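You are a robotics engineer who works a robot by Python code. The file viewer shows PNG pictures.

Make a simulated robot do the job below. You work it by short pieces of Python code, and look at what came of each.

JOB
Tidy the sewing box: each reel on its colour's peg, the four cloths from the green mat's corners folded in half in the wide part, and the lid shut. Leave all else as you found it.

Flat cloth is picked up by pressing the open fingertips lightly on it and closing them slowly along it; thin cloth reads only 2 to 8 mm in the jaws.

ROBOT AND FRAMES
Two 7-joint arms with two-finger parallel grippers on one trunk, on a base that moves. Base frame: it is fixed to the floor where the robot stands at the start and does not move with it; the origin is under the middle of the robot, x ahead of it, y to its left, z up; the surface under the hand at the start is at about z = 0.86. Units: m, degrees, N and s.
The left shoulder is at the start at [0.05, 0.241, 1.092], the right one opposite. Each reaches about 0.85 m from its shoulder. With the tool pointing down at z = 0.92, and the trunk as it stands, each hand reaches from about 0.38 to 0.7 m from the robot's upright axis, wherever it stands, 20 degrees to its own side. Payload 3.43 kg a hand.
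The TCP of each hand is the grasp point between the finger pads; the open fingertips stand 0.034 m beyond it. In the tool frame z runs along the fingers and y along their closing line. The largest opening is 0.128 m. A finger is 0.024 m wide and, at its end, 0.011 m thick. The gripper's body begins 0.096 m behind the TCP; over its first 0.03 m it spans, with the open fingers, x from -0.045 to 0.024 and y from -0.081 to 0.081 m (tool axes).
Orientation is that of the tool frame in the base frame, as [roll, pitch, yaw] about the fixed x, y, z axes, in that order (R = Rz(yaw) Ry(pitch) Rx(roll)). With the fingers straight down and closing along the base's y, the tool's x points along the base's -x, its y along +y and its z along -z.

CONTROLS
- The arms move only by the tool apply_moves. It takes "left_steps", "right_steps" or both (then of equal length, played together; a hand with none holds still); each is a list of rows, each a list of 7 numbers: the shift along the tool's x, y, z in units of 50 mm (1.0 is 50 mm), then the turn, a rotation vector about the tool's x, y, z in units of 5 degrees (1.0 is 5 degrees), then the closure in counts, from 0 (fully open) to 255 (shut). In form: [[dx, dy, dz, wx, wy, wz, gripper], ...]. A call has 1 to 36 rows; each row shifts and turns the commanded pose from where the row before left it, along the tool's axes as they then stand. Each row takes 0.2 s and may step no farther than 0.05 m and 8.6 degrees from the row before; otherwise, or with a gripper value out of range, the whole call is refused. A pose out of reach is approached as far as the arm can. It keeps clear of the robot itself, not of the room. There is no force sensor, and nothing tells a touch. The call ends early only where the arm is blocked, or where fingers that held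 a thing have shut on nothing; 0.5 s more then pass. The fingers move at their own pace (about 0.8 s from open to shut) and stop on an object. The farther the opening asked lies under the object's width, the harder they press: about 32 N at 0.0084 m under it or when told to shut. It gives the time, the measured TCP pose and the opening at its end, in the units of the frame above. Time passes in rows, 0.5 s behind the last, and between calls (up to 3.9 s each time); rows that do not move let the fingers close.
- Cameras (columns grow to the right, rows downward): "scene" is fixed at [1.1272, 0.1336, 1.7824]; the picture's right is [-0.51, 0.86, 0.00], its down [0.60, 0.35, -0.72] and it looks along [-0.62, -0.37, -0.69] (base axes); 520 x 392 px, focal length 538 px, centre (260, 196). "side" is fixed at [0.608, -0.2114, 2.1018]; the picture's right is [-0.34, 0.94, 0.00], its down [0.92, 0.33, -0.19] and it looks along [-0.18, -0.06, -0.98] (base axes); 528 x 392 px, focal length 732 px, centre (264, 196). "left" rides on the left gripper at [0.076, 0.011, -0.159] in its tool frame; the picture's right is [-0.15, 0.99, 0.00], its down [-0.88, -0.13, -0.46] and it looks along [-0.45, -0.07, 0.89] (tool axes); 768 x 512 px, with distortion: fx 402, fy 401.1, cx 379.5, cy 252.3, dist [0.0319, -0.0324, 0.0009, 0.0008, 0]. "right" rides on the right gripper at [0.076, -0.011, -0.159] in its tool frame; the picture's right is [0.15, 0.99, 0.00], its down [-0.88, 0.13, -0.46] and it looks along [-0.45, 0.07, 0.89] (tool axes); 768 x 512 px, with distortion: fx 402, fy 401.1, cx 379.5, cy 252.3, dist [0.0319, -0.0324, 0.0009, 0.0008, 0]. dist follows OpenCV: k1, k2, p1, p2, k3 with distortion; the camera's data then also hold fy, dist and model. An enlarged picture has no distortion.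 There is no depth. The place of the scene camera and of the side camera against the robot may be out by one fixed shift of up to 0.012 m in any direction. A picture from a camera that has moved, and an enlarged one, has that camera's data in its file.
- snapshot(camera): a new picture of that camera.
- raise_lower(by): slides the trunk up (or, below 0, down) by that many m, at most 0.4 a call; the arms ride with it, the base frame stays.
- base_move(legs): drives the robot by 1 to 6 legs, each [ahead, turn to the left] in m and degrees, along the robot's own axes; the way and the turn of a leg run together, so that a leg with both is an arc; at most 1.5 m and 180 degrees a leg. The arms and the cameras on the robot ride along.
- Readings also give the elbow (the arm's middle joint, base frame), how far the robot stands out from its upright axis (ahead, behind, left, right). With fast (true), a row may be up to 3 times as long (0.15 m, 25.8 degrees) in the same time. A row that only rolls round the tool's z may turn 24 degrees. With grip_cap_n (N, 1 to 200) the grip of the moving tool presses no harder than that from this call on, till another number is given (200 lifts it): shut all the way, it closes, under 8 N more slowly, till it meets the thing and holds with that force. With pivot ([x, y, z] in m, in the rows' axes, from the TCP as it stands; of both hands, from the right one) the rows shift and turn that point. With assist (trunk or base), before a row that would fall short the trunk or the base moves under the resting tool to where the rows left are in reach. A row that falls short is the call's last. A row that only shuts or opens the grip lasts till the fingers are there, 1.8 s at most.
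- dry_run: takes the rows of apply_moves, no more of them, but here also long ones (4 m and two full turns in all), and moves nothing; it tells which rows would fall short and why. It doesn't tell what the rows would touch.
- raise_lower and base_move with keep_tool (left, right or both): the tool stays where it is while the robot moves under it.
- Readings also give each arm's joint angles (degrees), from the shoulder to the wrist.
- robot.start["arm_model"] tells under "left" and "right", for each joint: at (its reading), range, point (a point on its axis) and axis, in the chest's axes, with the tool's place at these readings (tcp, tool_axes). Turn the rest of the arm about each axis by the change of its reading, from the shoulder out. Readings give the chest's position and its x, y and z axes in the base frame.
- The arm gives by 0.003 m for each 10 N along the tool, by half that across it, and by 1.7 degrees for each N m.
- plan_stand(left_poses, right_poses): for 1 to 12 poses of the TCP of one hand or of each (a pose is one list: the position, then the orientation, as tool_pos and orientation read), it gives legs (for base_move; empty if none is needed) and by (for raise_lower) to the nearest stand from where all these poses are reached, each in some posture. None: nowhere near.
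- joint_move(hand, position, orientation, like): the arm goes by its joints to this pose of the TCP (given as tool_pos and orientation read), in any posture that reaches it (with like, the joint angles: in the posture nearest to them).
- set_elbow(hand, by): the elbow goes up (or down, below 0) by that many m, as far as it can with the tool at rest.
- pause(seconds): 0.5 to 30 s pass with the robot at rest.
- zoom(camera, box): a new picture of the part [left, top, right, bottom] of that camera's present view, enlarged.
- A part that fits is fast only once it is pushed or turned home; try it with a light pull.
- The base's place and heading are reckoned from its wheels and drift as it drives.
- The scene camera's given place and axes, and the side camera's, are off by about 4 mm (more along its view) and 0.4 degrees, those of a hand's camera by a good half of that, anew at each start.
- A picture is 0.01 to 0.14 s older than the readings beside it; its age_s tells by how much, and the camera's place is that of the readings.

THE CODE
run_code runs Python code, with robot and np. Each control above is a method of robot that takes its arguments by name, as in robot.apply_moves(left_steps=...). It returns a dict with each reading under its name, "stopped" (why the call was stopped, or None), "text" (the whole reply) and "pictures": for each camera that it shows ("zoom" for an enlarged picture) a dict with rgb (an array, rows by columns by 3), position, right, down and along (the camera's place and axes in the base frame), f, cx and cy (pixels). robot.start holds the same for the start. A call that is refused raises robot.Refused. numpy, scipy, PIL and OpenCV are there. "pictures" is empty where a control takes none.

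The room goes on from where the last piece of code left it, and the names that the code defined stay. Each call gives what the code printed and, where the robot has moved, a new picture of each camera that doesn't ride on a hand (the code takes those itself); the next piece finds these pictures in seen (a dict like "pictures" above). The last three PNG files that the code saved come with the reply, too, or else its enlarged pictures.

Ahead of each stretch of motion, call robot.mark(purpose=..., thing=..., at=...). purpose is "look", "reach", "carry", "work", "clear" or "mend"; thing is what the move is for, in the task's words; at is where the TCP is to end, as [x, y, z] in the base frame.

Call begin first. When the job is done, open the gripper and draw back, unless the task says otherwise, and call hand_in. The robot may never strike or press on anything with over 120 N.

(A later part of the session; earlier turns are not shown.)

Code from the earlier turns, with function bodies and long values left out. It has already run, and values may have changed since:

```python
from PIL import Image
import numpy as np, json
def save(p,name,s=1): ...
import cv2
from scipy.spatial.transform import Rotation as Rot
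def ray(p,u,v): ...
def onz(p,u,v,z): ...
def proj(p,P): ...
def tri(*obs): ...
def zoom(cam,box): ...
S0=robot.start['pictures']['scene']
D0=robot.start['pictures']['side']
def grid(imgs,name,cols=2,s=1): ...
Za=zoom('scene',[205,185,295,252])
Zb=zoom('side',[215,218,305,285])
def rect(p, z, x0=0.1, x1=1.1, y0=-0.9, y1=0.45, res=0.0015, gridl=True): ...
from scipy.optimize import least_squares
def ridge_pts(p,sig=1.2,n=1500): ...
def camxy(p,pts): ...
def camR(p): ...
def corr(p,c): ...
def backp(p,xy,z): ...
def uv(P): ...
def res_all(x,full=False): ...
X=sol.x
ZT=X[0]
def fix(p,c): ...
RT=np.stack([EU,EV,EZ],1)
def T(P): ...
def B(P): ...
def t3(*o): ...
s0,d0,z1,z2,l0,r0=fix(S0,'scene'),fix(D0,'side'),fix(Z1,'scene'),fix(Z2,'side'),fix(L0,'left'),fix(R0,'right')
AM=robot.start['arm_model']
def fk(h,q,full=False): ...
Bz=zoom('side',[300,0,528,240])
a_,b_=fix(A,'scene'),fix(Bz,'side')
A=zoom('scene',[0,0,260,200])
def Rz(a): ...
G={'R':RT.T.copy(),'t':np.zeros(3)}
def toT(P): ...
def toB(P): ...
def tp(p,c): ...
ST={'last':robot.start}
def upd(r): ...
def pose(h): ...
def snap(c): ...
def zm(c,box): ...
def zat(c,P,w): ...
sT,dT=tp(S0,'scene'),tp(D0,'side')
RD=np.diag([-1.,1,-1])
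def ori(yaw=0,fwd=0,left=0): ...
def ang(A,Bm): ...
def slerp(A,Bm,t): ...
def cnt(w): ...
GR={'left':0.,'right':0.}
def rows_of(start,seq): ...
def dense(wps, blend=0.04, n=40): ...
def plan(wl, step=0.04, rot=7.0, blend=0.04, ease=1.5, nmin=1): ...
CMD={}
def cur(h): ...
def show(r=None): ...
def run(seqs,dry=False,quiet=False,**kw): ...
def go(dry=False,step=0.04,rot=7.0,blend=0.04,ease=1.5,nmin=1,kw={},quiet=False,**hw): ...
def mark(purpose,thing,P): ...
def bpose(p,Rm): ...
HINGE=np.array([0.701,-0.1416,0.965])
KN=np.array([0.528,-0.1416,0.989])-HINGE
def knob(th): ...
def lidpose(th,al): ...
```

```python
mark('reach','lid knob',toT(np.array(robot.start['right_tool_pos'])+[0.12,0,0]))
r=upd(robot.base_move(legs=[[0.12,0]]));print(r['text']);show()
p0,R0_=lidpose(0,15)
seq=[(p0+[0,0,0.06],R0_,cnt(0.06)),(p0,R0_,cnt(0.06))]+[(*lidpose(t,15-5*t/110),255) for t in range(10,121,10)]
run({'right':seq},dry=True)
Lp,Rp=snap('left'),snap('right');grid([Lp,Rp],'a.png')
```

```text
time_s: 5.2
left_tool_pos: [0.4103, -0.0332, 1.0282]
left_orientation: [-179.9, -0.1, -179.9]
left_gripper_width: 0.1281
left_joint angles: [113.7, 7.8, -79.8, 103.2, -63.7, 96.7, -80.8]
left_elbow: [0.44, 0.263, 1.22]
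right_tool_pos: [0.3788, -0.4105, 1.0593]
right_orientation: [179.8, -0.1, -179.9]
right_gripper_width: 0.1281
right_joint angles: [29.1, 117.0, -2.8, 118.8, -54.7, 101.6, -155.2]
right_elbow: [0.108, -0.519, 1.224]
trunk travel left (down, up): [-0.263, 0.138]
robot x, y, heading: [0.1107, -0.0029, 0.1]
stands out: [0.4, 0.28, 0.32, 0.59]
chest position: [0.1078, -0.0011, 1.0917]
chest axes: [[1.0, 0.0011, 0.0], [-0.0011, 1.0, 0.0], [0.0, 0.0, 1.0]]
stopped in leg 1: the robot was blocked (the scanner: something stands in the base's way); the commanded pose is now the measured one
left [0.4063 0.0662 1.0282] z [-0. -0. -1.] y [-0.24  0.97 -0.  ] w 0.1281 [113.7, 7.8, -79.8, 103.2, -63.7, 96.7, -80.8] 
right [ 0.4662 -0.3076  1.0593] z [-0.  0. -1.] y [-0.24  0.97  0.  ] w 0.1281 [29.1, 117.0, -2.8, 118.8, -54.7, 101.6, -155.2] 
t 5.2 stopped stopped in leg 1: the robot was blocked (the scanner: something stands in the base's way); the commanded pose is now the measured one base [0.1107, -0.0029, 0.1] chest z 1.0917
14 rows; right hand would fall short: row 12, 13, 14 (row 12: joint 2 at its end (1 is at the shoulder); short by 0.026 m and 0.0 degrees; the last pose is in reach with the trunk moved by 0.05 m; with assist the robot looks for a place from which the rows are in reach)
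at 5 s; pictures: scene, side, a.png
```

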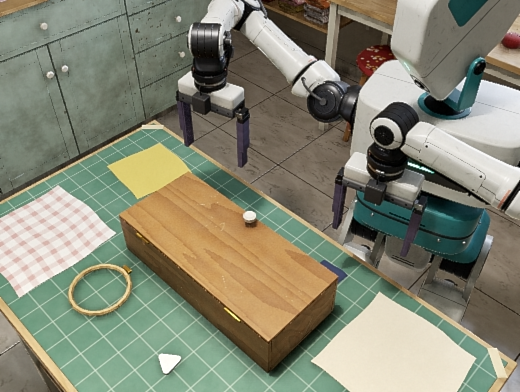

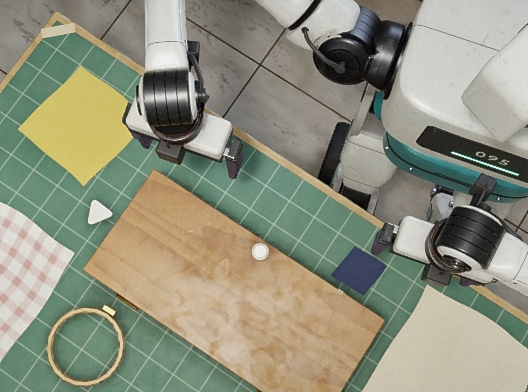

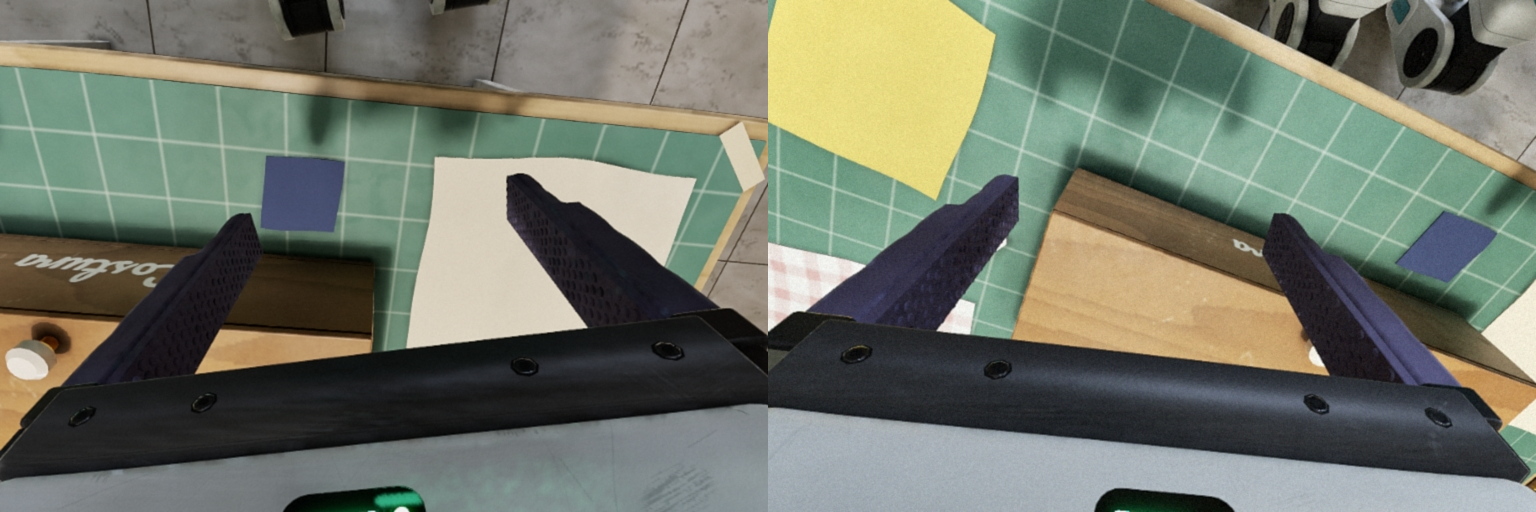

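```python
U0,V0=X[2],X[3]
def gridres(P):
    du=(P[:,0]-U0+0.025)%0.05-0.025;dv=(P[:,1]-V0+0.025)%0.05-0.025
    return np.where(abs(du)<abs(dv),du,dv)
def register(pics,apply=True,sig=1.6):
    Ps=[backp(p,camxy(p,ridge_pts(p,sig)),ZT) for p in pics];P=np.vstack(Ps);P=P[(abs(P[:,0]-0.66)<0.3)&(abs(P[:,1]+0.16)<0.53)];c=P.mean(0)
    def f(x,P=P): return gridres((P-c)@Rz(x[2]).T+c+[x[0],x[1],0])
    best=min(((np.minimum(abs(f((a,b,y))),0.003).mean(),a,b,y) for a in np.arange(-.02,.0201,.002) for b in np.arange(-.02,.0201,.002) for y in np.radians(np.arange(-2,2.1,0.5))))
    s=least_squares(f,best[1:],loss='cauchy',f_scale=0.0007,x_scale=0.001);x=s.x
    print('reg',len(P),(x[:2]*1000).round(1),'mm',np.degrees(x[2]).round(2),'deg, med',np.median(abs(f(x))).round(5),[np.median(abs(f(x,Q))).round(5) for Q in Ps])
    if apply:
        G['R']=Rz(x[2])@G['R'];G['t']=Rz(x[2])@(G['t']-c)+c+[x[0],x[1],0];CMD.clear()
    return x
register([Lp],False);register([Rp],False);register([Lp,Rp])
HP=[(Lp['raw'],'left',1),(Rp['raw'],'right',1)]
Lp=tp(Lp['raw'],'left')
print('knob',tri((Lp,27,363),(tp(Zb,'side'),266,194),(tp(Za,'scene'),258,171)))
def chestT():
    r=ST['last'];return toT(r['chest position']),G['R']@np.array(r['chest axes']).T
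def ik(h,p,Rm,q0=None,chest=None,n=1):
    c,Rc=chest or chestT();pc=Rc.T@(p-c);Rr=Rc.T@Rm;lo,hi=np.array(AM[h]['range']).T
    q0=np.array(q0 if q0 is not None else ST['last'][h+'_joint angles'],float)
    def f(q):
        P,Rt=fk(h,q);return np.r_[(P-pc)*1000,np.degrees(Rot.from_matrix(Rt.T@Rr).as_rotvec())*3,(q-q0)*0.004]
    best=None
    for k in range(n):
        qi=np.clip(q0+(np.random.RandomState(k).randn(7)*35 if k else 0),lo+3.1,hi-3.1)
        s=least_squares(f,qi,bounds=(lo+3,hi-3),max_nfev=60);e=np.linalg.norm(s.fun[:6])
        if best is None or e<best[1]-0.5:best=(s.x,e)
        if e<1:break
    return best
c,Rc=chestT()
for dz in(0,0.05,0.1):
  for al in (10,18):
    q=None;o=[]
    for t in (0,30,60,90,100,110,120):
        q,e=ik('right',*lidpose(t,al),q,(c+[0,0,dz],Rc));o.append(round(e,1))
    print(dz,al,o,q.round())
```

```text
reg 1500 [-0. -0.] mm -0.0 deg, med 0.00072 [np.float64(0.00072)]
reg 1500 [-1.1  0.9] mm -0.02 deg, med 0.00054 [np.float64(0.00054)]
reg 3000 [-0. -0.] mm -0.0 deg, med 0.00076 [np.float64(0.00072), np.float64(0.00098)]
knob (array([ 0.52686274, -0.14233703,  0.99623549]), [0.0009, 0.001, 0.0013])
0 10 [np.float64(0.0), np.float64(0.0), np.float64(0.0), np.float64(7.4), np.float64(18.0), np.float64(27.0), np.float64(34.2)] [ -63.  144.   89.   54.  -87.   97. -148.]
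0 18 [np.float64(0.0), np.float64(0.0), np.float64(0.0), np.float64(0.0), np.float64(0.4), np.float64(8.8), np.float64(15.7)] [ -63.  144.   89.   57.  -91.   96. -146.]
0.05 10 [np.float64(0.0), np.float64(0.0), np.float64(0.0), np.float64(0.0), np.float64(4.2), np.float64(14.4), np.float64(23.4)] [ -63.  144.   79.   55.  -81.   92. -148.]
0.05 18 [np.float64(0.0), np.float64(0.0), np.float64(0.0), np.float64(0.0), np.float64(0.0), np.float64(0.0), np.float64(5.0)] [ -63.  144.   80.   58.  -85.   90. -145.]
0.1 10 [np.float64(0.0), np.float64(0.0), np.float64(0.0), np.float64(0.0), np.float64(0.0), np.float64(5.8), np.float64(16.7)] [ -63.  144.   69.   58.  -75.   85. -147.]
0.1 18 [np.float64(0.0), np.float64(0.0), np.float64(0.0), np.float64(0.0), np.float64(0.0), np.float64(0.0), np.float64(0.0)] [ -61.  144.   66.   62.  -78.   81. -143.]
at 5 s; pictures: none, as the robot has not moved
```

```python
def register(pics,apply=True,sig=1.6):
    Ps=[backp(p,camxy(p,ridge_pts(p,sig)),ZT) for p in pics];P=np.vstack(Ps);P=P[(abs(P[:,0]-0.66)<0.3)&(abs(P[:,1]+0.16)<0.53)];c=P.mean(0)
    def f(x,P=P): return gridres((P-c)@Rz(x[2]).T+c+[x[0],x[1],0])
    best=min(((np.minimum(abs(f((a,b,y))),0.003).mean(),a,b,y) for a in np.arange(-.02,.0201,.002) for b in np.arange(-.02,.0201,.002) for y in np.radians(np.arange(-2,2.1,0.5))))
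    s=least_squares(lambda x:f((x-1)*0.002),np.array(best[1:])/0.002+1,loss='cauchy',f_scale=0.0007);x=(s.x-1)*0.002
    print('reg',len(P),(x[:2]*1000).round(1),'mm',np.degrees(x[2]).round(2),'deg, med',np.median(abs(f(x))).round(5),[float(np.median(abs(f(x,Q))).round(5)) for Q in Ps])
    if apply:
        G['R']=Rz(x[2])@G['R'];G['t']=Rz(x[2])@(G['t']-c)+c+[x[0],x[1],0];CMD.clear()
    return x
register([Lp,Rp])
KN=np.array([0.5275,-0.142,0.989])-HINGE;HINGE[1]=-0.142;KN[1]=0
def lidpose(th,al):
    Rm=ori(0,al);return knob(th)-Rm@np.array([0.003,0,0.022]),Rm
p0,Rk=lidpose(0,22)
mark('reach','lid knob',p0)
r=upd(robot.raise_lower(by=0.08));show()
go(right=[(p0-0.035*Rk[:,2],Rk,cnt(0.06))])
Rp=snap('right');HP.append((Rp['raw'],'right',1))
im=Rp['rgb'].copy()
for P in (knob(0)+[0,0,0.009],[0.509,-0.142,0.968]): cv2.drawMarker(im,tuple(int(round(x)) for x in proj(Rp,P)),(255,0,0),cv2.MARKER_CROSS,12,1)
Image.fromarray(im).save('a.png')
```

```text
reg 3000 [-0.9  0.7] mm -0.05 deg, med 0.00056 [0.00062, 0.00051]
left [0.4059 0.067  1.1071] z [-0. -0. -1.] y [-0.24  0.97 -0.  ] w 0.1281 [113.7, 7.9, -80.0, 103.3, -63.8, 96.6, -80.8] 
right [ 0.4654 -0.307   1.1387] z [-0.  0. -1.] y [-0.24  0.97  0.  ] w 0.1281 [29.1, 117.0, -2.8, 118.8, -54.7, 101.6, -155.2] 
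t 6.8 stopped None base [0.1107, -0.0029, 0.1] chest z 1.1716
left [0.4056 0.0671 1.1076] z [-0. -0. -1.] y [-0.24  0.97 -0.  ] w 0.1281 [113.8, 7.8, -79.9, 103.2, -63.7, 96.7, -80.8] 
right [ 0.5089 -0.1417  1.0435] z [ 0.37 -0.   -0.93] y [ 0.  1. -0.] w 0.0598 [-8.8, 135.3, 23.8, 142.3, -77.1, 56.9, -97.3] err [-0.1  0.3  0.5] 0.2deg
t 8.7 stopped None base [0.1107, -0.0029, 0.1] chest z 1.1716
at 9 s; pictures: scene, side, a.png
```

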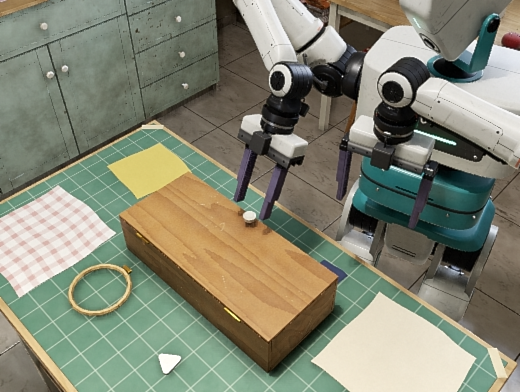

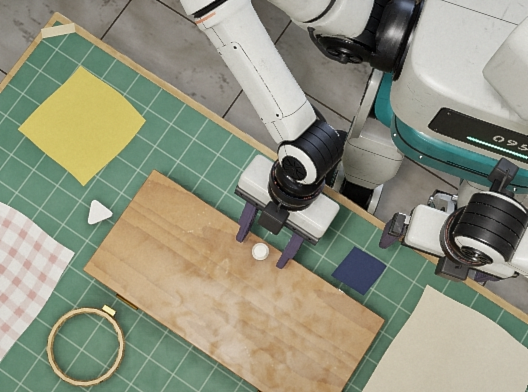

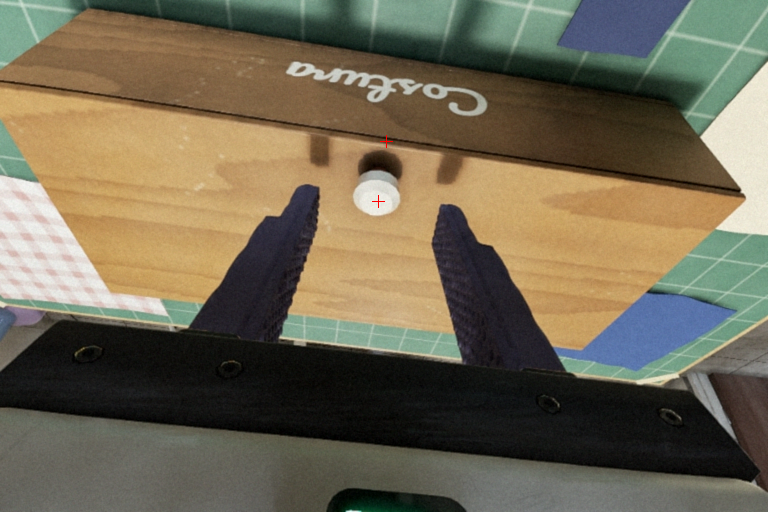

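```python
RpBlue=Rp
go(right=[(p0,Rk,cnt(0.05))],step=0.02)
run({'right':[(p0,Rk,255)]},grip_cap_n=18)
def al(t): return 22-10*t/97
mark('work','lid',lidpose(97,12)[0])
run({'right':[(*lidpose(t,al(t)),255) for t in (1.5,4.5,10,18,27,36)]})
Rp=snap('right');Z=zat('scene',[0.6,-0.14,0.96],0.6);grid([Rp,Z],'a.png')
```

```text
left [0.4058 0.067  1.1082] z [-0. -0. -1.] y [-0.24  0.97 -0.  ] w 0.1281 [113.8, 7.9, -79.9, 103.2, -63.7, 96.7, -80.9] 
right [ 0.5219 -0.1422  1.0109] z [ 0.37 -0.   -0.93] y [ 0.  1. -0.] w 0.0511 [-18.3, 132.2, 25.1, 141.9, -87.7, 57.1, -92.0] err [-0.2 -0.2  0.4] 0.1deg
t 9.8 stopped None base [0.1106, -0.0029, 0.1] chest z 1.172
left [0.4056 0.0665 1.1083] z [-0. -0. -1.] y [-0.24  0.97 -0.  ] w 0.1281 [113.8, 7.8, -79.9, 103.2, -63.7, 96.7, -80.9] 
right [ 0.5219 -0.143   1.0108] z [ 0.37 -0.   -0.93] y [ 0.  1. -0.] w 0.0259 [-18.4, 132.3, 25.1, 141.9, -87.7, 57.2, -91.9] err [-0.2 -1.   0.3] 0.2deg
t 11.7 stopped None base [0.1106, -0.0029, 0.1] chest z 1.172
left [0.4058 0.0666 1.1083] z [-0. -0. -1.] y [-0.24  0.97 -0.  ] w 0.1281 [113.8, 7.8, -79.9, 103.2, -63.7, 96.7, -80.9] 
right [ 0.5702 -0.1429  1.1084] z [ 0.3  -0.   -0.95] y [ 0.  1. -0.] w 0.0259 [-15.2, 133.5, 33.2, 121.2, -64.4, 69.9, -116.0] err [-0.5 -0.9  0.2] 0.6deg
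t 13.2 stopped None base [0.1106, -0.0029, 0.1] chest z 1.172
at 13 s; pictures: scene, side, a.png
```

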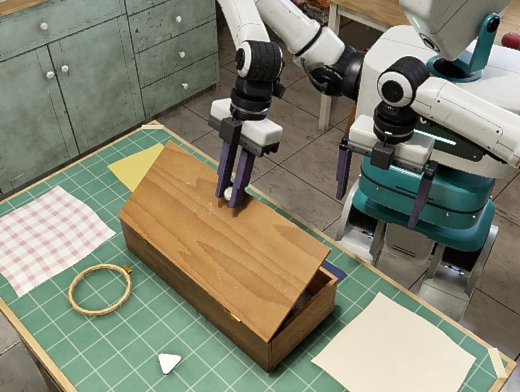

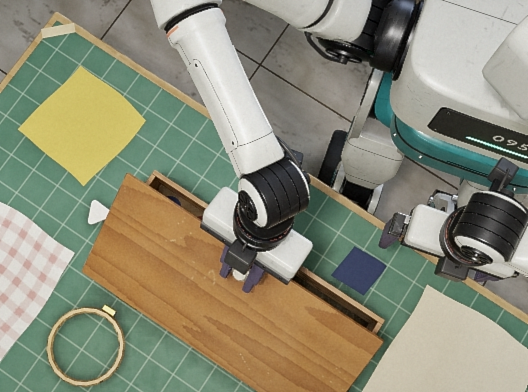

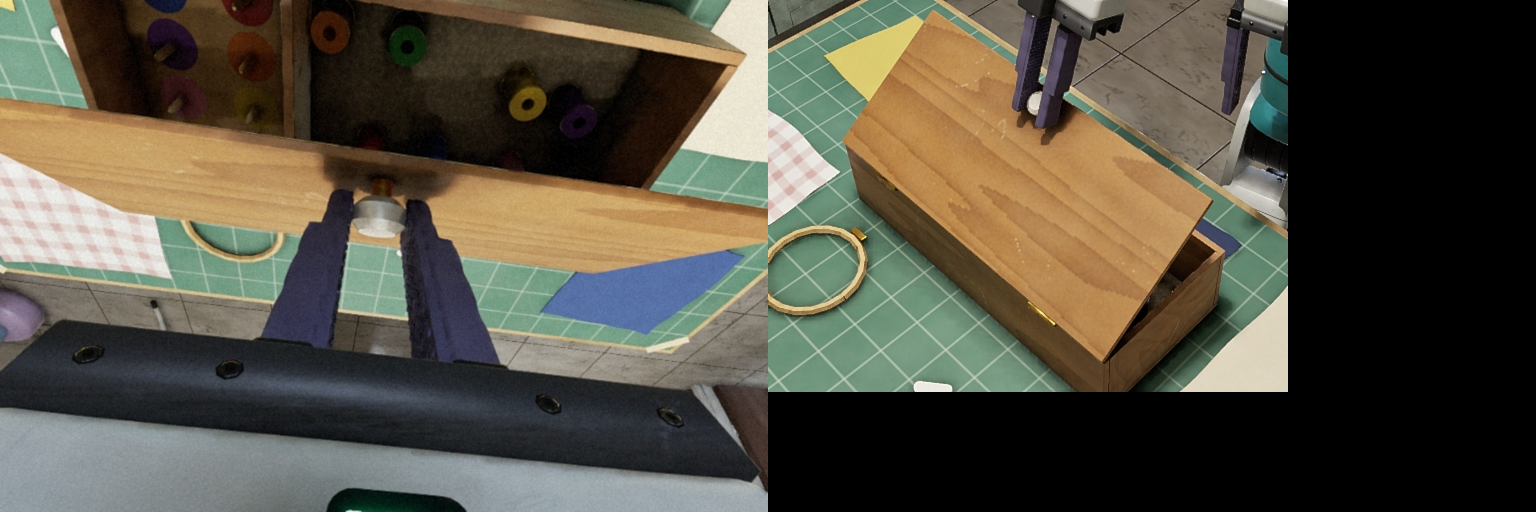

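```python
Rp36=Rp;HP.append((Rp['raw'],'right',1))
run({'right':[(*lidpose(t,al(t)),255) for t in (41,50,60,70,79,86,91,95,97)]})
Rp=snap('right');Z=zat('scene',[0.7,-0.14,1.03],0.6);Z2_=zat('side',[0.62,-0.14,0.96],0.55);grid([Rp,Z,Z2_],'a.png')
```

```text
left [0.4055 0.0668 1.1082] z [-0. -0. -1.] y [-0.24  0.97 -0.  ] w 0.1281 [113.7, 7.8, -79.9, 103.2, -63.8, 96.6, -80.8] 
right [ 0.744  -0.1426  1.1592] z [ 0.21  0.   -0.98] y [-0.  1.  0.] w 0.0259 [-47.5, 145.4, 54.5, 65.9, -63.1, 87.2, -143.9] err [-0.3 -0.6  2.8] 0.1deg
t 15.4 stopped None base [0.1107, -0.0029, 0.1] chest z 1.1723
at 15 s; pictures: scene, side, a.png
```

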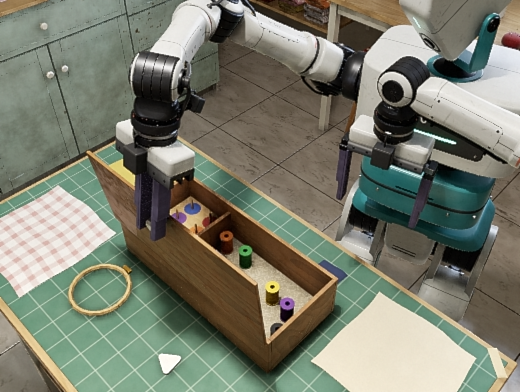

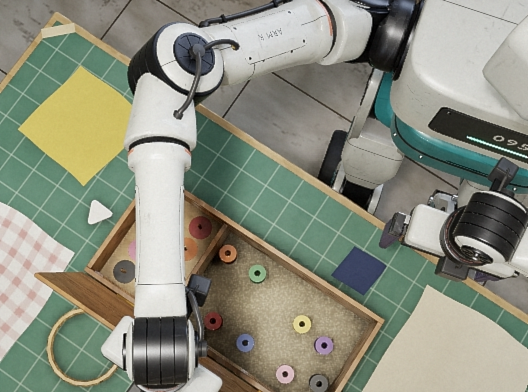

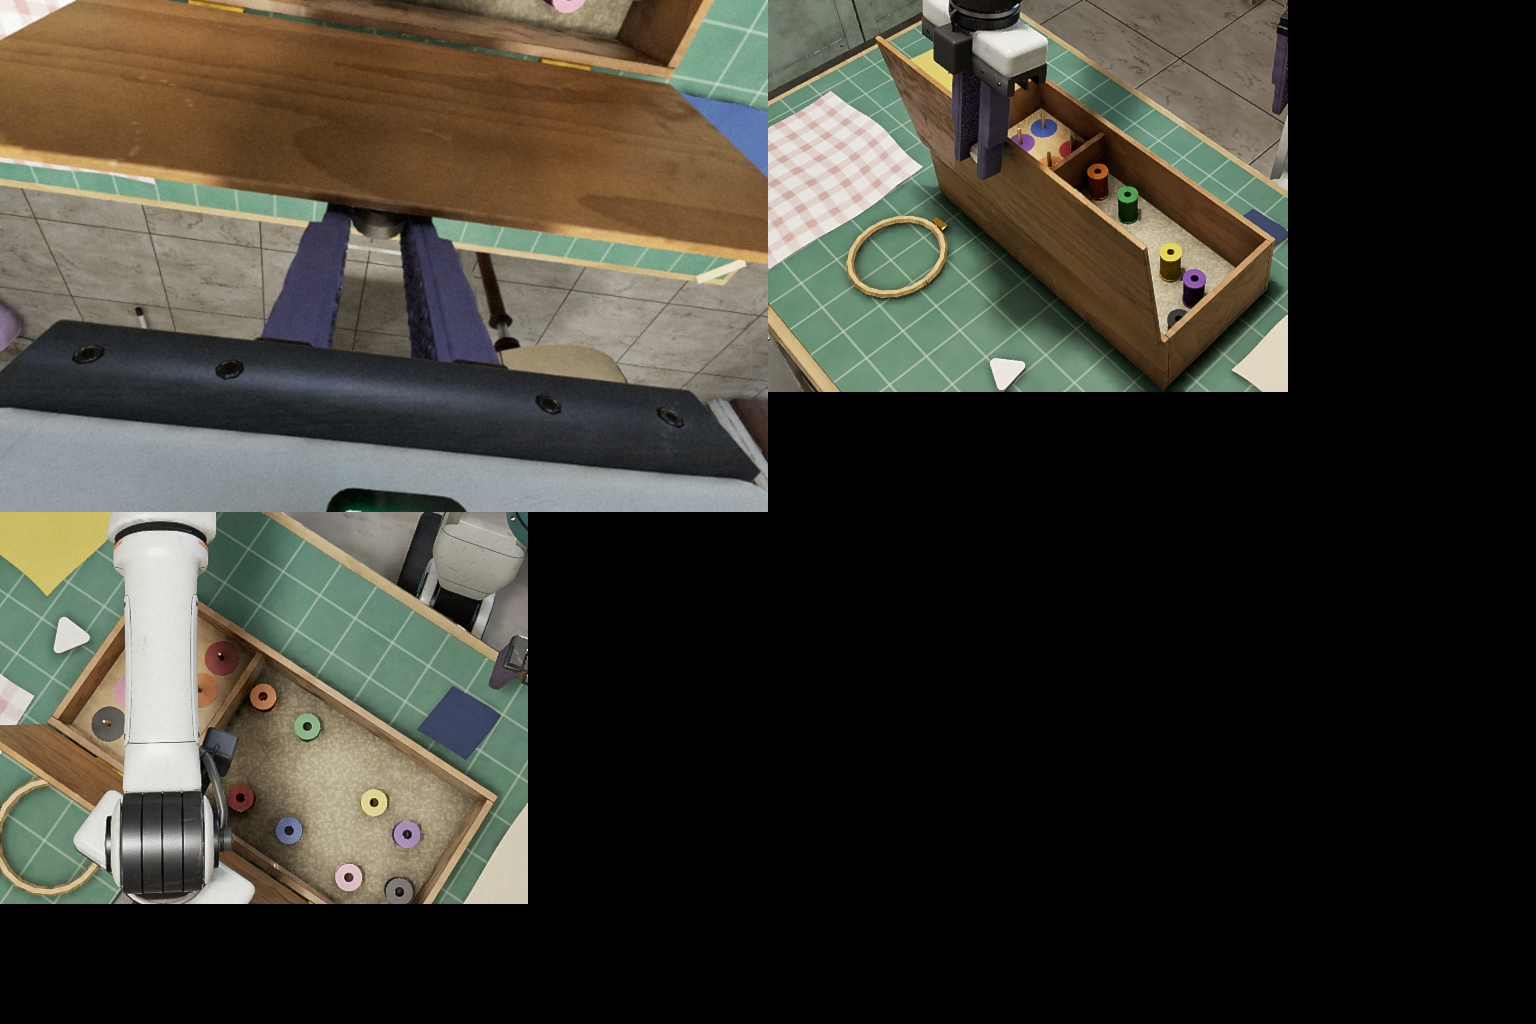

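```python
def lidang(p,u,v,vv):
    o,d=ray(p,u,v);t=(vv-o[1])/d[1];P=o+t*d;return P.round(4),round(float(np.degrees(np.arctan2(P[2]-HINGE[2],-(P[0]-HINGE[0])))),1)
sd=tp(seen['side'],'side');sc=tp(seen['scene'],'scene')
P,e=tri((Z,111,38),(sd,35,273));print(P,e,np.degrees(np.arctan2(P[2]-HINGE[2],-(P[0]-HINGE[0]))),np.hypot(P[2]-HINGE[2],P[0]-HINGE[0]))
Zb0=zat('scene',[0.73,-0.14,1.12],0.2)
mark('clear','lid',lidpose(97,12)[0])
run({'right':[(*lidpose(97,12),cnt(0.042))]})
Zb1=zat('scene',[0.73,-0.14,1.12],0.2);Rp=snap('right')
grid([Zb0,Zb1],'a.png');save(Rp,'b.png')
```

```text
[ 0.72711698 -0.35582884  1.15409201] [0.0011, 0.0011] 97.86381714001539 0.19088710369157202
left [0.4056 0.067  1.1084] z [-0. -0. -1.] y [-0.24  0.97 -0.  ] w 0.1281 [113.8, 7.9, -79.9, 103.2, -63.7, 96.6, -80.9] 
right [ 0.7441 -0.1418  1.1568] z [ 0.21  0.   -0.98] y [-0.  1.  0.] w 0.0416 [-47.6, 145.4, 54.4, 66.3, -63.1, 86.8, -143.7] err [-0.2  0.2  0.4] 0.2deg
t 16.1 stopped None base [0.1106, -0.0028, 0.1] chest z 1.1722
at 16 s; pictures: scene, side, a.png, b.png
```

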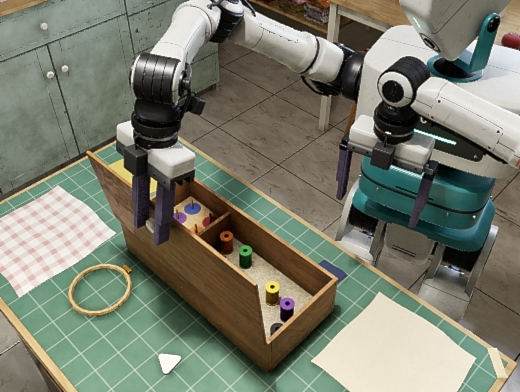

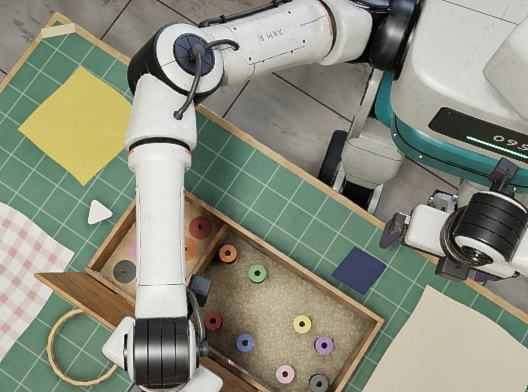

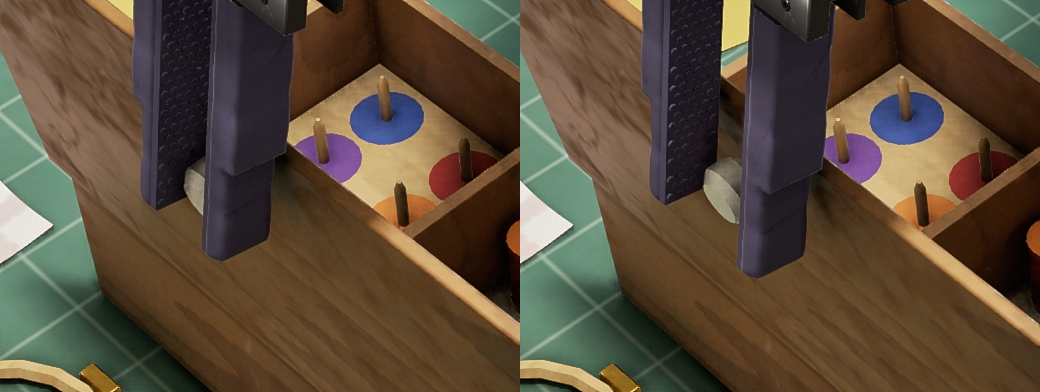

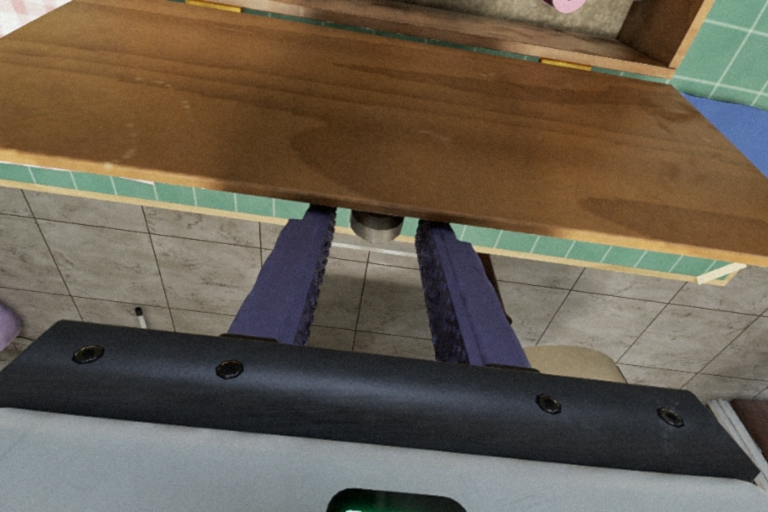

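```python
p1,R1=lidpose(105,17);p1=p1+[0,0,0.004]
go(right=[(p1,R1)],dry=True)
mark('clear','lid',p1)
go(right=[(p1,R1)],step=0.008)
Zb1=zat('scene',[0.73,-0.14,1.12],0.2);Rp=snap('right');Z=zat('scene',[0.7,-0.14,1.03],0.6)
grid([Zb1,Z],'a.png');save(Rp,'b.png')
```

```text
3 rows; every row is in reach
left [0.4057 0.067  1.1083] z [-0. -0. -1.] y [-0.24  0.97 -0.  ] w 0.1281 [113.8, 7.9, -79.9, 103.2, -63.7, 96.6, -80.9] 
right [ 0.7651 -0.142   1.1532] z [ 0.29  0.   -0.96] y [-0.  1.  0.] w 0.0416 [-47.9, 145.2, 53.5, 67.1, -66.0, 81.6, -143.2] err [-0.5  0.   0.9] 0.1deg
t 17.4 stopped None base [0.1106, -0.0029, 0.1] chest z 1.1722
at 17 s; pictures: scene, side, a.png, b.png
```

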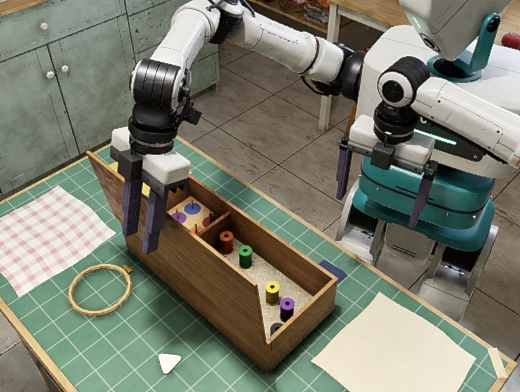

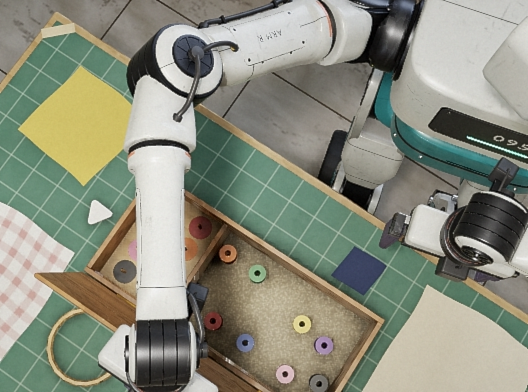

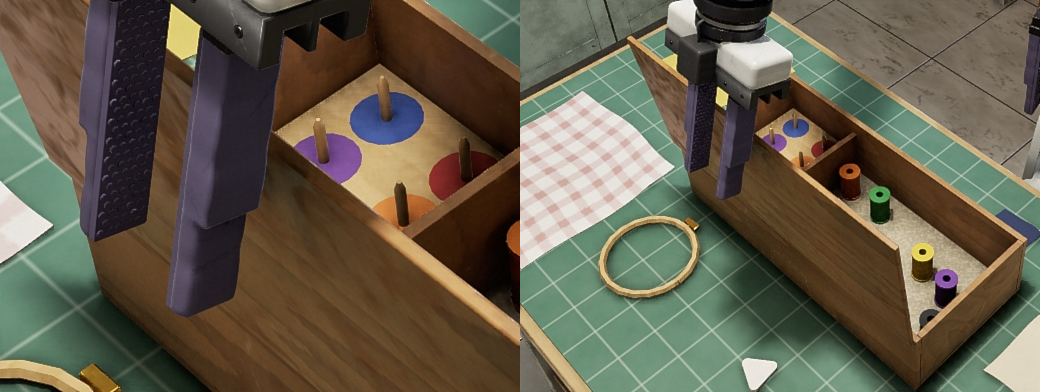

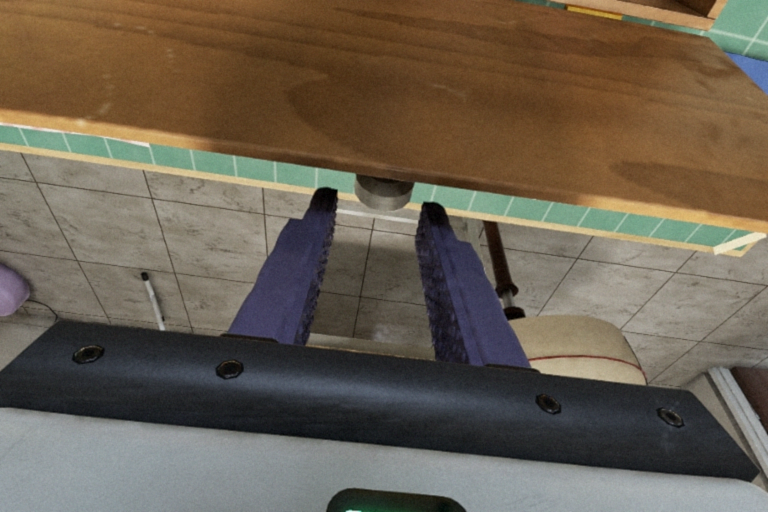

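```python
sd=tp(seen['side'],'side');sc=tp(seen['scene'],'scene')
for n,a_,b_ in (('orange',(228,254),(226,236)),('green',(257,273),(245,250)),('yellow',(302,324),(272,286)),('purple',(323,345),(287,302))):
    print(n,tri((sd,*a_),(sc,*b_)))
w=[(np.array([0.752,-0.142,1.215]),ori(0,25),cnt(0.045)),(np.array([0.66,-0.155,1.215]),ori(0,22),cnt(0.045)),(np.array([0.505,-0.19,1.075]),ori(0,12),cnt(0.045))]
r=go(right=w,dry=True,blend=0.025)
```

```text
orange (array([ 0.5527967 , -0.18872413,  0.9166265 ]), [0.0003, 0.0003])
green (array([ 0.55202984, -0.13229409,  0.91648381]), [0.0001, 0.0001])
yellow (array([ 0.58008746, -0.02801463,  0.91763445]), [0.0003, 0.0003])
purple (array([0.58851604, 0.01800957, 0.91852817]), [0.0006, 0.0006])
11 rows; every row is in reach
at 17 s; pictures: scene, side
```

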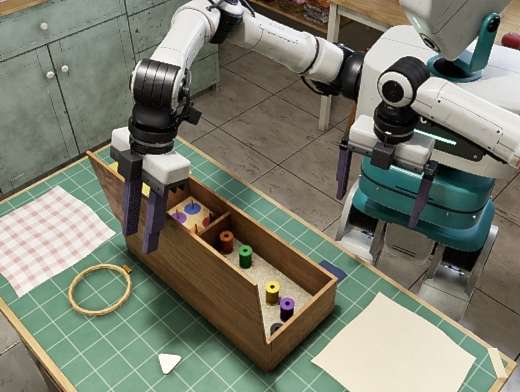

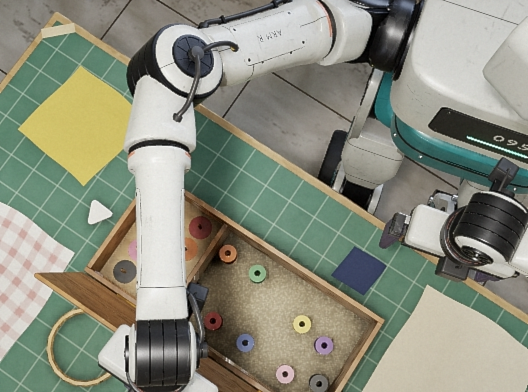

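```python
mark('reach','reel',w[-1][0])
go(right=w,blend=0.025)
Rp=snap('right');HP.append((Rp['raw'],'right',1));RpA=Rp
Zp=zat('side',[0.60,-0.29,0.92],0.28);Zr=zat('side',[0.60,-0.07,0.92],0.36)
save(Zp,'a.png',2);save(Zr,'b.png',2);save(Rp,'c.png',1.5)
```

```text
left [0.4057 0.0671 1.1084] z [-0. -0. -1.] y [-0.24  0.97 -0.  ] w 0.1281 [113.8, 7.9, -79.8, 103.1, -63.7, 96.7, -80.9] 
right [ 0.5049 -0.1899  1.0756] z [ 0.21  0.   -0.98] y [-0.  1.  0.] w 0.0448 [-20.5, 109.1, 45.7, 133.1, -71.8, 89.6, -111.6] err [-0.1  0.1  0.6] 0.3deg
t 20.0 stopped None base [0.1107, -0.0029, 0.1] chest z 1.1716
at 20 s; pictures: scene, side, a.png, b.png, c.png
```

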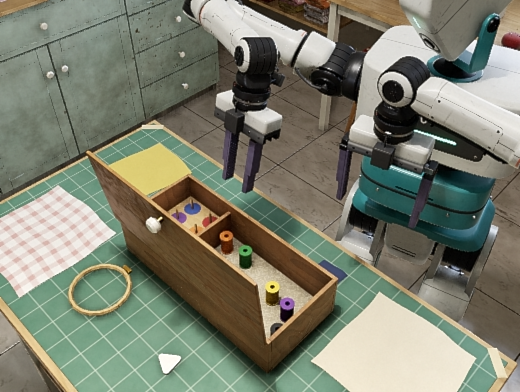

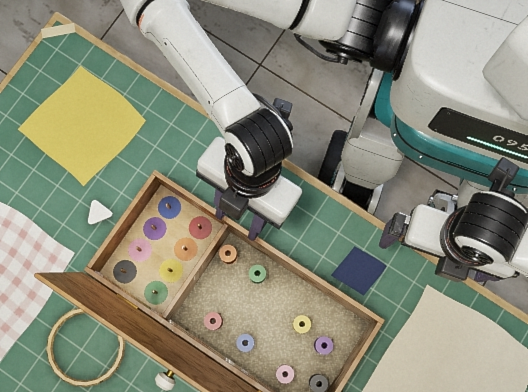

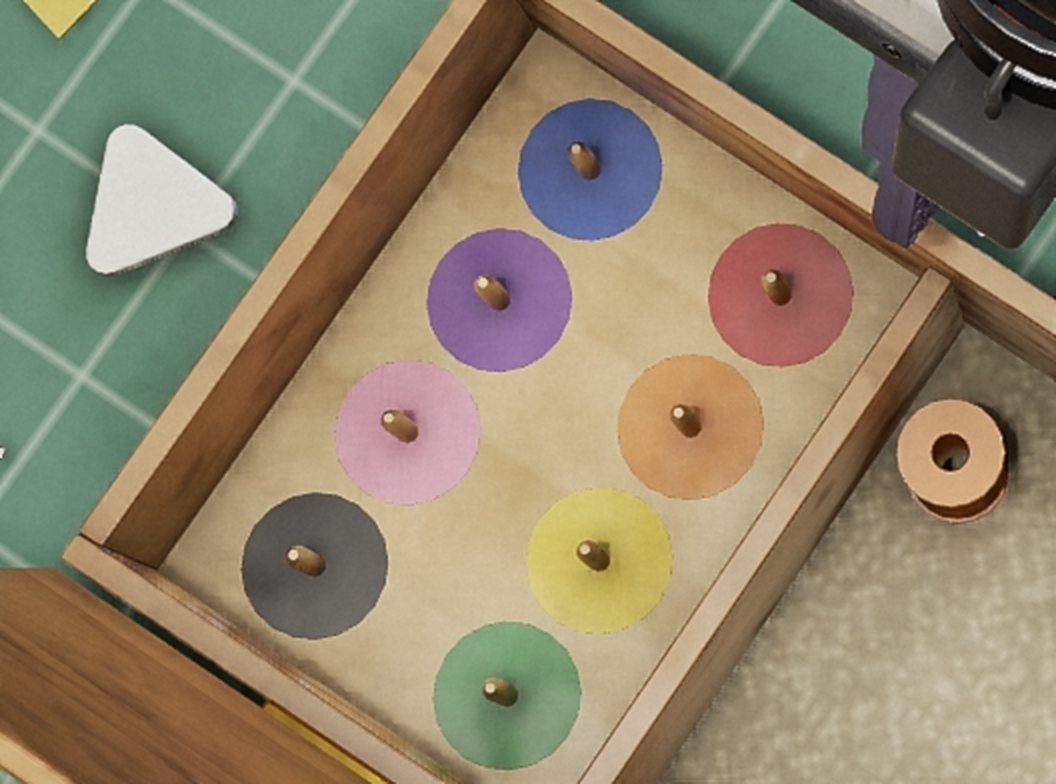

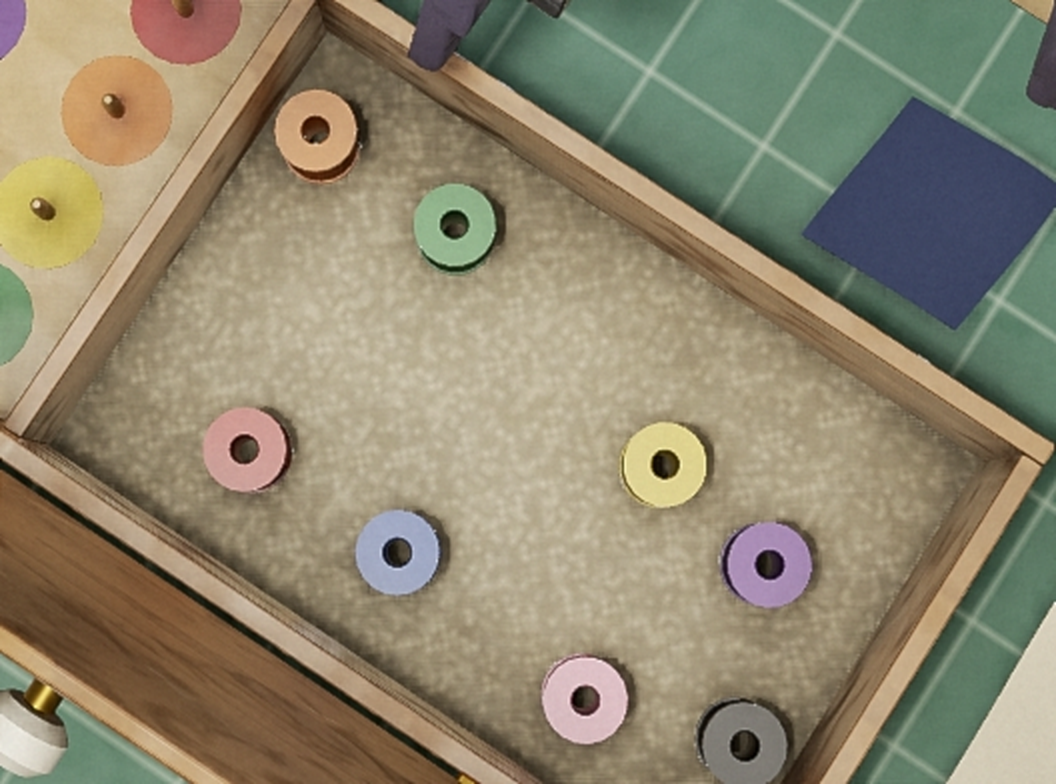

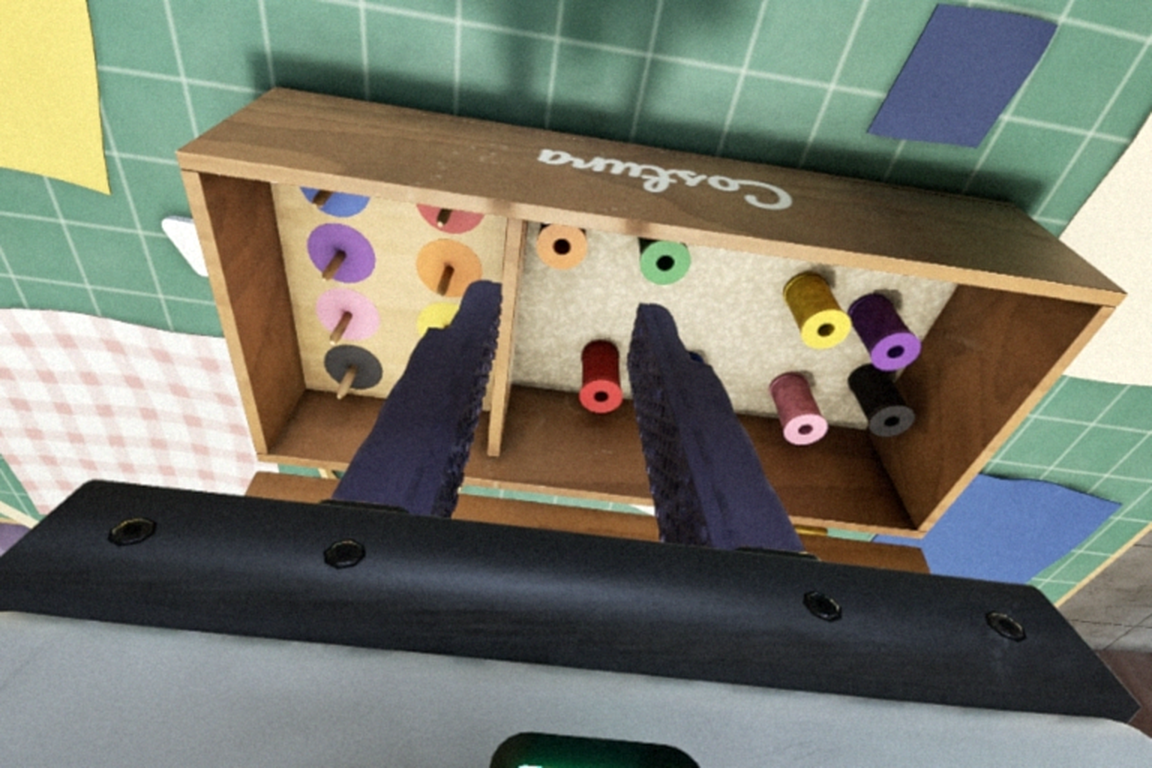

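```python
Zs=zat('scene',[0.58,-0.27,0.92],0.2);Zs2=zat('scene',[0.60,-0.02,0.91],0.2)
grid([Zs,Zs2],'a.png',s=1.5)
k=1/1.5
disc={'blue':(590,169),'red':(781,295),'purple':(499.5,299.5),'orange':(690.5,426.5),'pink':(408,432),'yellow':(599.5,560.5),'black':(315,565),'green':(507,695.5)}
tips={'blue':(577,149),'red':(771.5,276),'purple':(483,282),'orange':(679,411),'pink':(390,418),'yellow':(586,548.5),'black':(293.5,554),'green':(490.5,688)}
h2=lambda t:((t[0]+.5)/2-.5,(t[1]+.5)/2-.5);h15=lambda t:((t[0]+.5)/1.5-.5,(t[1]+.5)/1.5-.5)
for n,t in (('purple',(341,253)),('orange',(449,267)),('pink',(348,314)),('black',(353,366))): print('disc',n,tri((Zp,*h2(disc[n])),(RpA,*h15(t))))
for n,t in (('purple',(325,279)),('orange',(443,294)),('pink',(331,343)),('black',(339,397))): print('tip',n,tri((Zp,*h2(tips[n])),(RpA,*h15(t))))
rl={'orange':(315.5,129.5),'green':(454.5,224.5),'red':(245,449),'blue':(397.5,552),'yellow':(664.5,464),'purple':(769.5,564.5),'pink':(585.5,700),'black':(744.5,744)}
for n,t in (('orange',(562,246)),('green',(665,262)),('red',(601,396)),('yellow',(825,330)),('purple',(896,352)),('pink',(805,429)),('black',(892,421))): print('reel',n,tri((Zr,*h2(rl[n])),(RpA,*h15(t))))
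print('divider top front',tri((Zp,*h2((941,275))),(RpA,*h15((517,220)))),'rear',tri((Zr,*h2((14,428))),(RpA,*h15((494,456)))))
print('rim NL outer',tri((Zr,*h2((1054,447))),(RpA,*h15((1126,294)))))
print('rim FR outer',tri((Zp,*h2((63,555))),(RpA,*h15((258,459)))))
print('floor corner FR',tri((Zp,*h2((160,569))),(RpA,*h15((306,390)))))
```

```text
disc purple (array([ 0.58301467, -0.31605363,  0.90161747]), [0.0015, 0.0015])
disc orange (array([ 0.58298268, -0.25417643,  0.89943516]), [0.0013, 0.0013])
disc pink (array([ 0.62563431, -0.31570567,  0.90167538]), [0.0015, 0.0015])
disc black (array([ 0.66803742, -0.31592436,  0.90126178]), [0.0018, 0.0018])
tip purple (array([ 0.58311722, -0.31570893,  0.9311349 ]), [0.0011, 0.0011])
tip orange (array([ 0.58279358, -0.25306413,  0.92984798]), [0.0002, 0.0002])
tip pink (array([ 0.62550972, -0.3155002 ,  0.93291097]), [0.0018, 0.0018])
tip black (array([ 0.66808863, -0.31533551,  0.93276336]), [0.0015, 0.0015])
reel orange (array([ 0.55143059, -0.19077804,  0.91348754]), [0.0008, 0.0008])
reel green (array([ 0.55219914, -0.13271021,  0.912841  ]), [0.0008, 0.0008])
reel red (array([ 0.65461938, -0.14998316,  0.9141993 ]), [0.0013, 0.0013])
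reel yellow (array([ 0.58043539, -0.02859752,  0.91417155]), [0.0009, 0.0009])
reel purple (array([0.58870583, 0.0191312 , 0.9145984 ]), [0.0007, 0.0007])
reel pink (array([ 0.66011614, -0.00843903,  0.91408364]), [0.0011, 0.0011])
reel black (array([0.64260969, 0.04370081, 0.91479791]), [0.0008, 0.0008])
divider top front (array([ 0.51871839, -0.21373405,  0.959094  ]), [0.0012, 0.0012]) rear (array([ 0.69048719, -0.21473607,  0.94600648]), [0.001, 0.001])
rim NL outer (array([0.50828597, 0.07255497, 0.96284482]), [0.0006, 0.0006])
rim FR outer (array([ 0.69930052, -0.35686551,  0.96396802]), [0.0018, 0.0018])
floor corner FR (array([ 0.69132572, -0.34821058,  0.90561899]), [0.0016, 0.0016])
at 20 s; pictures: a.png
```

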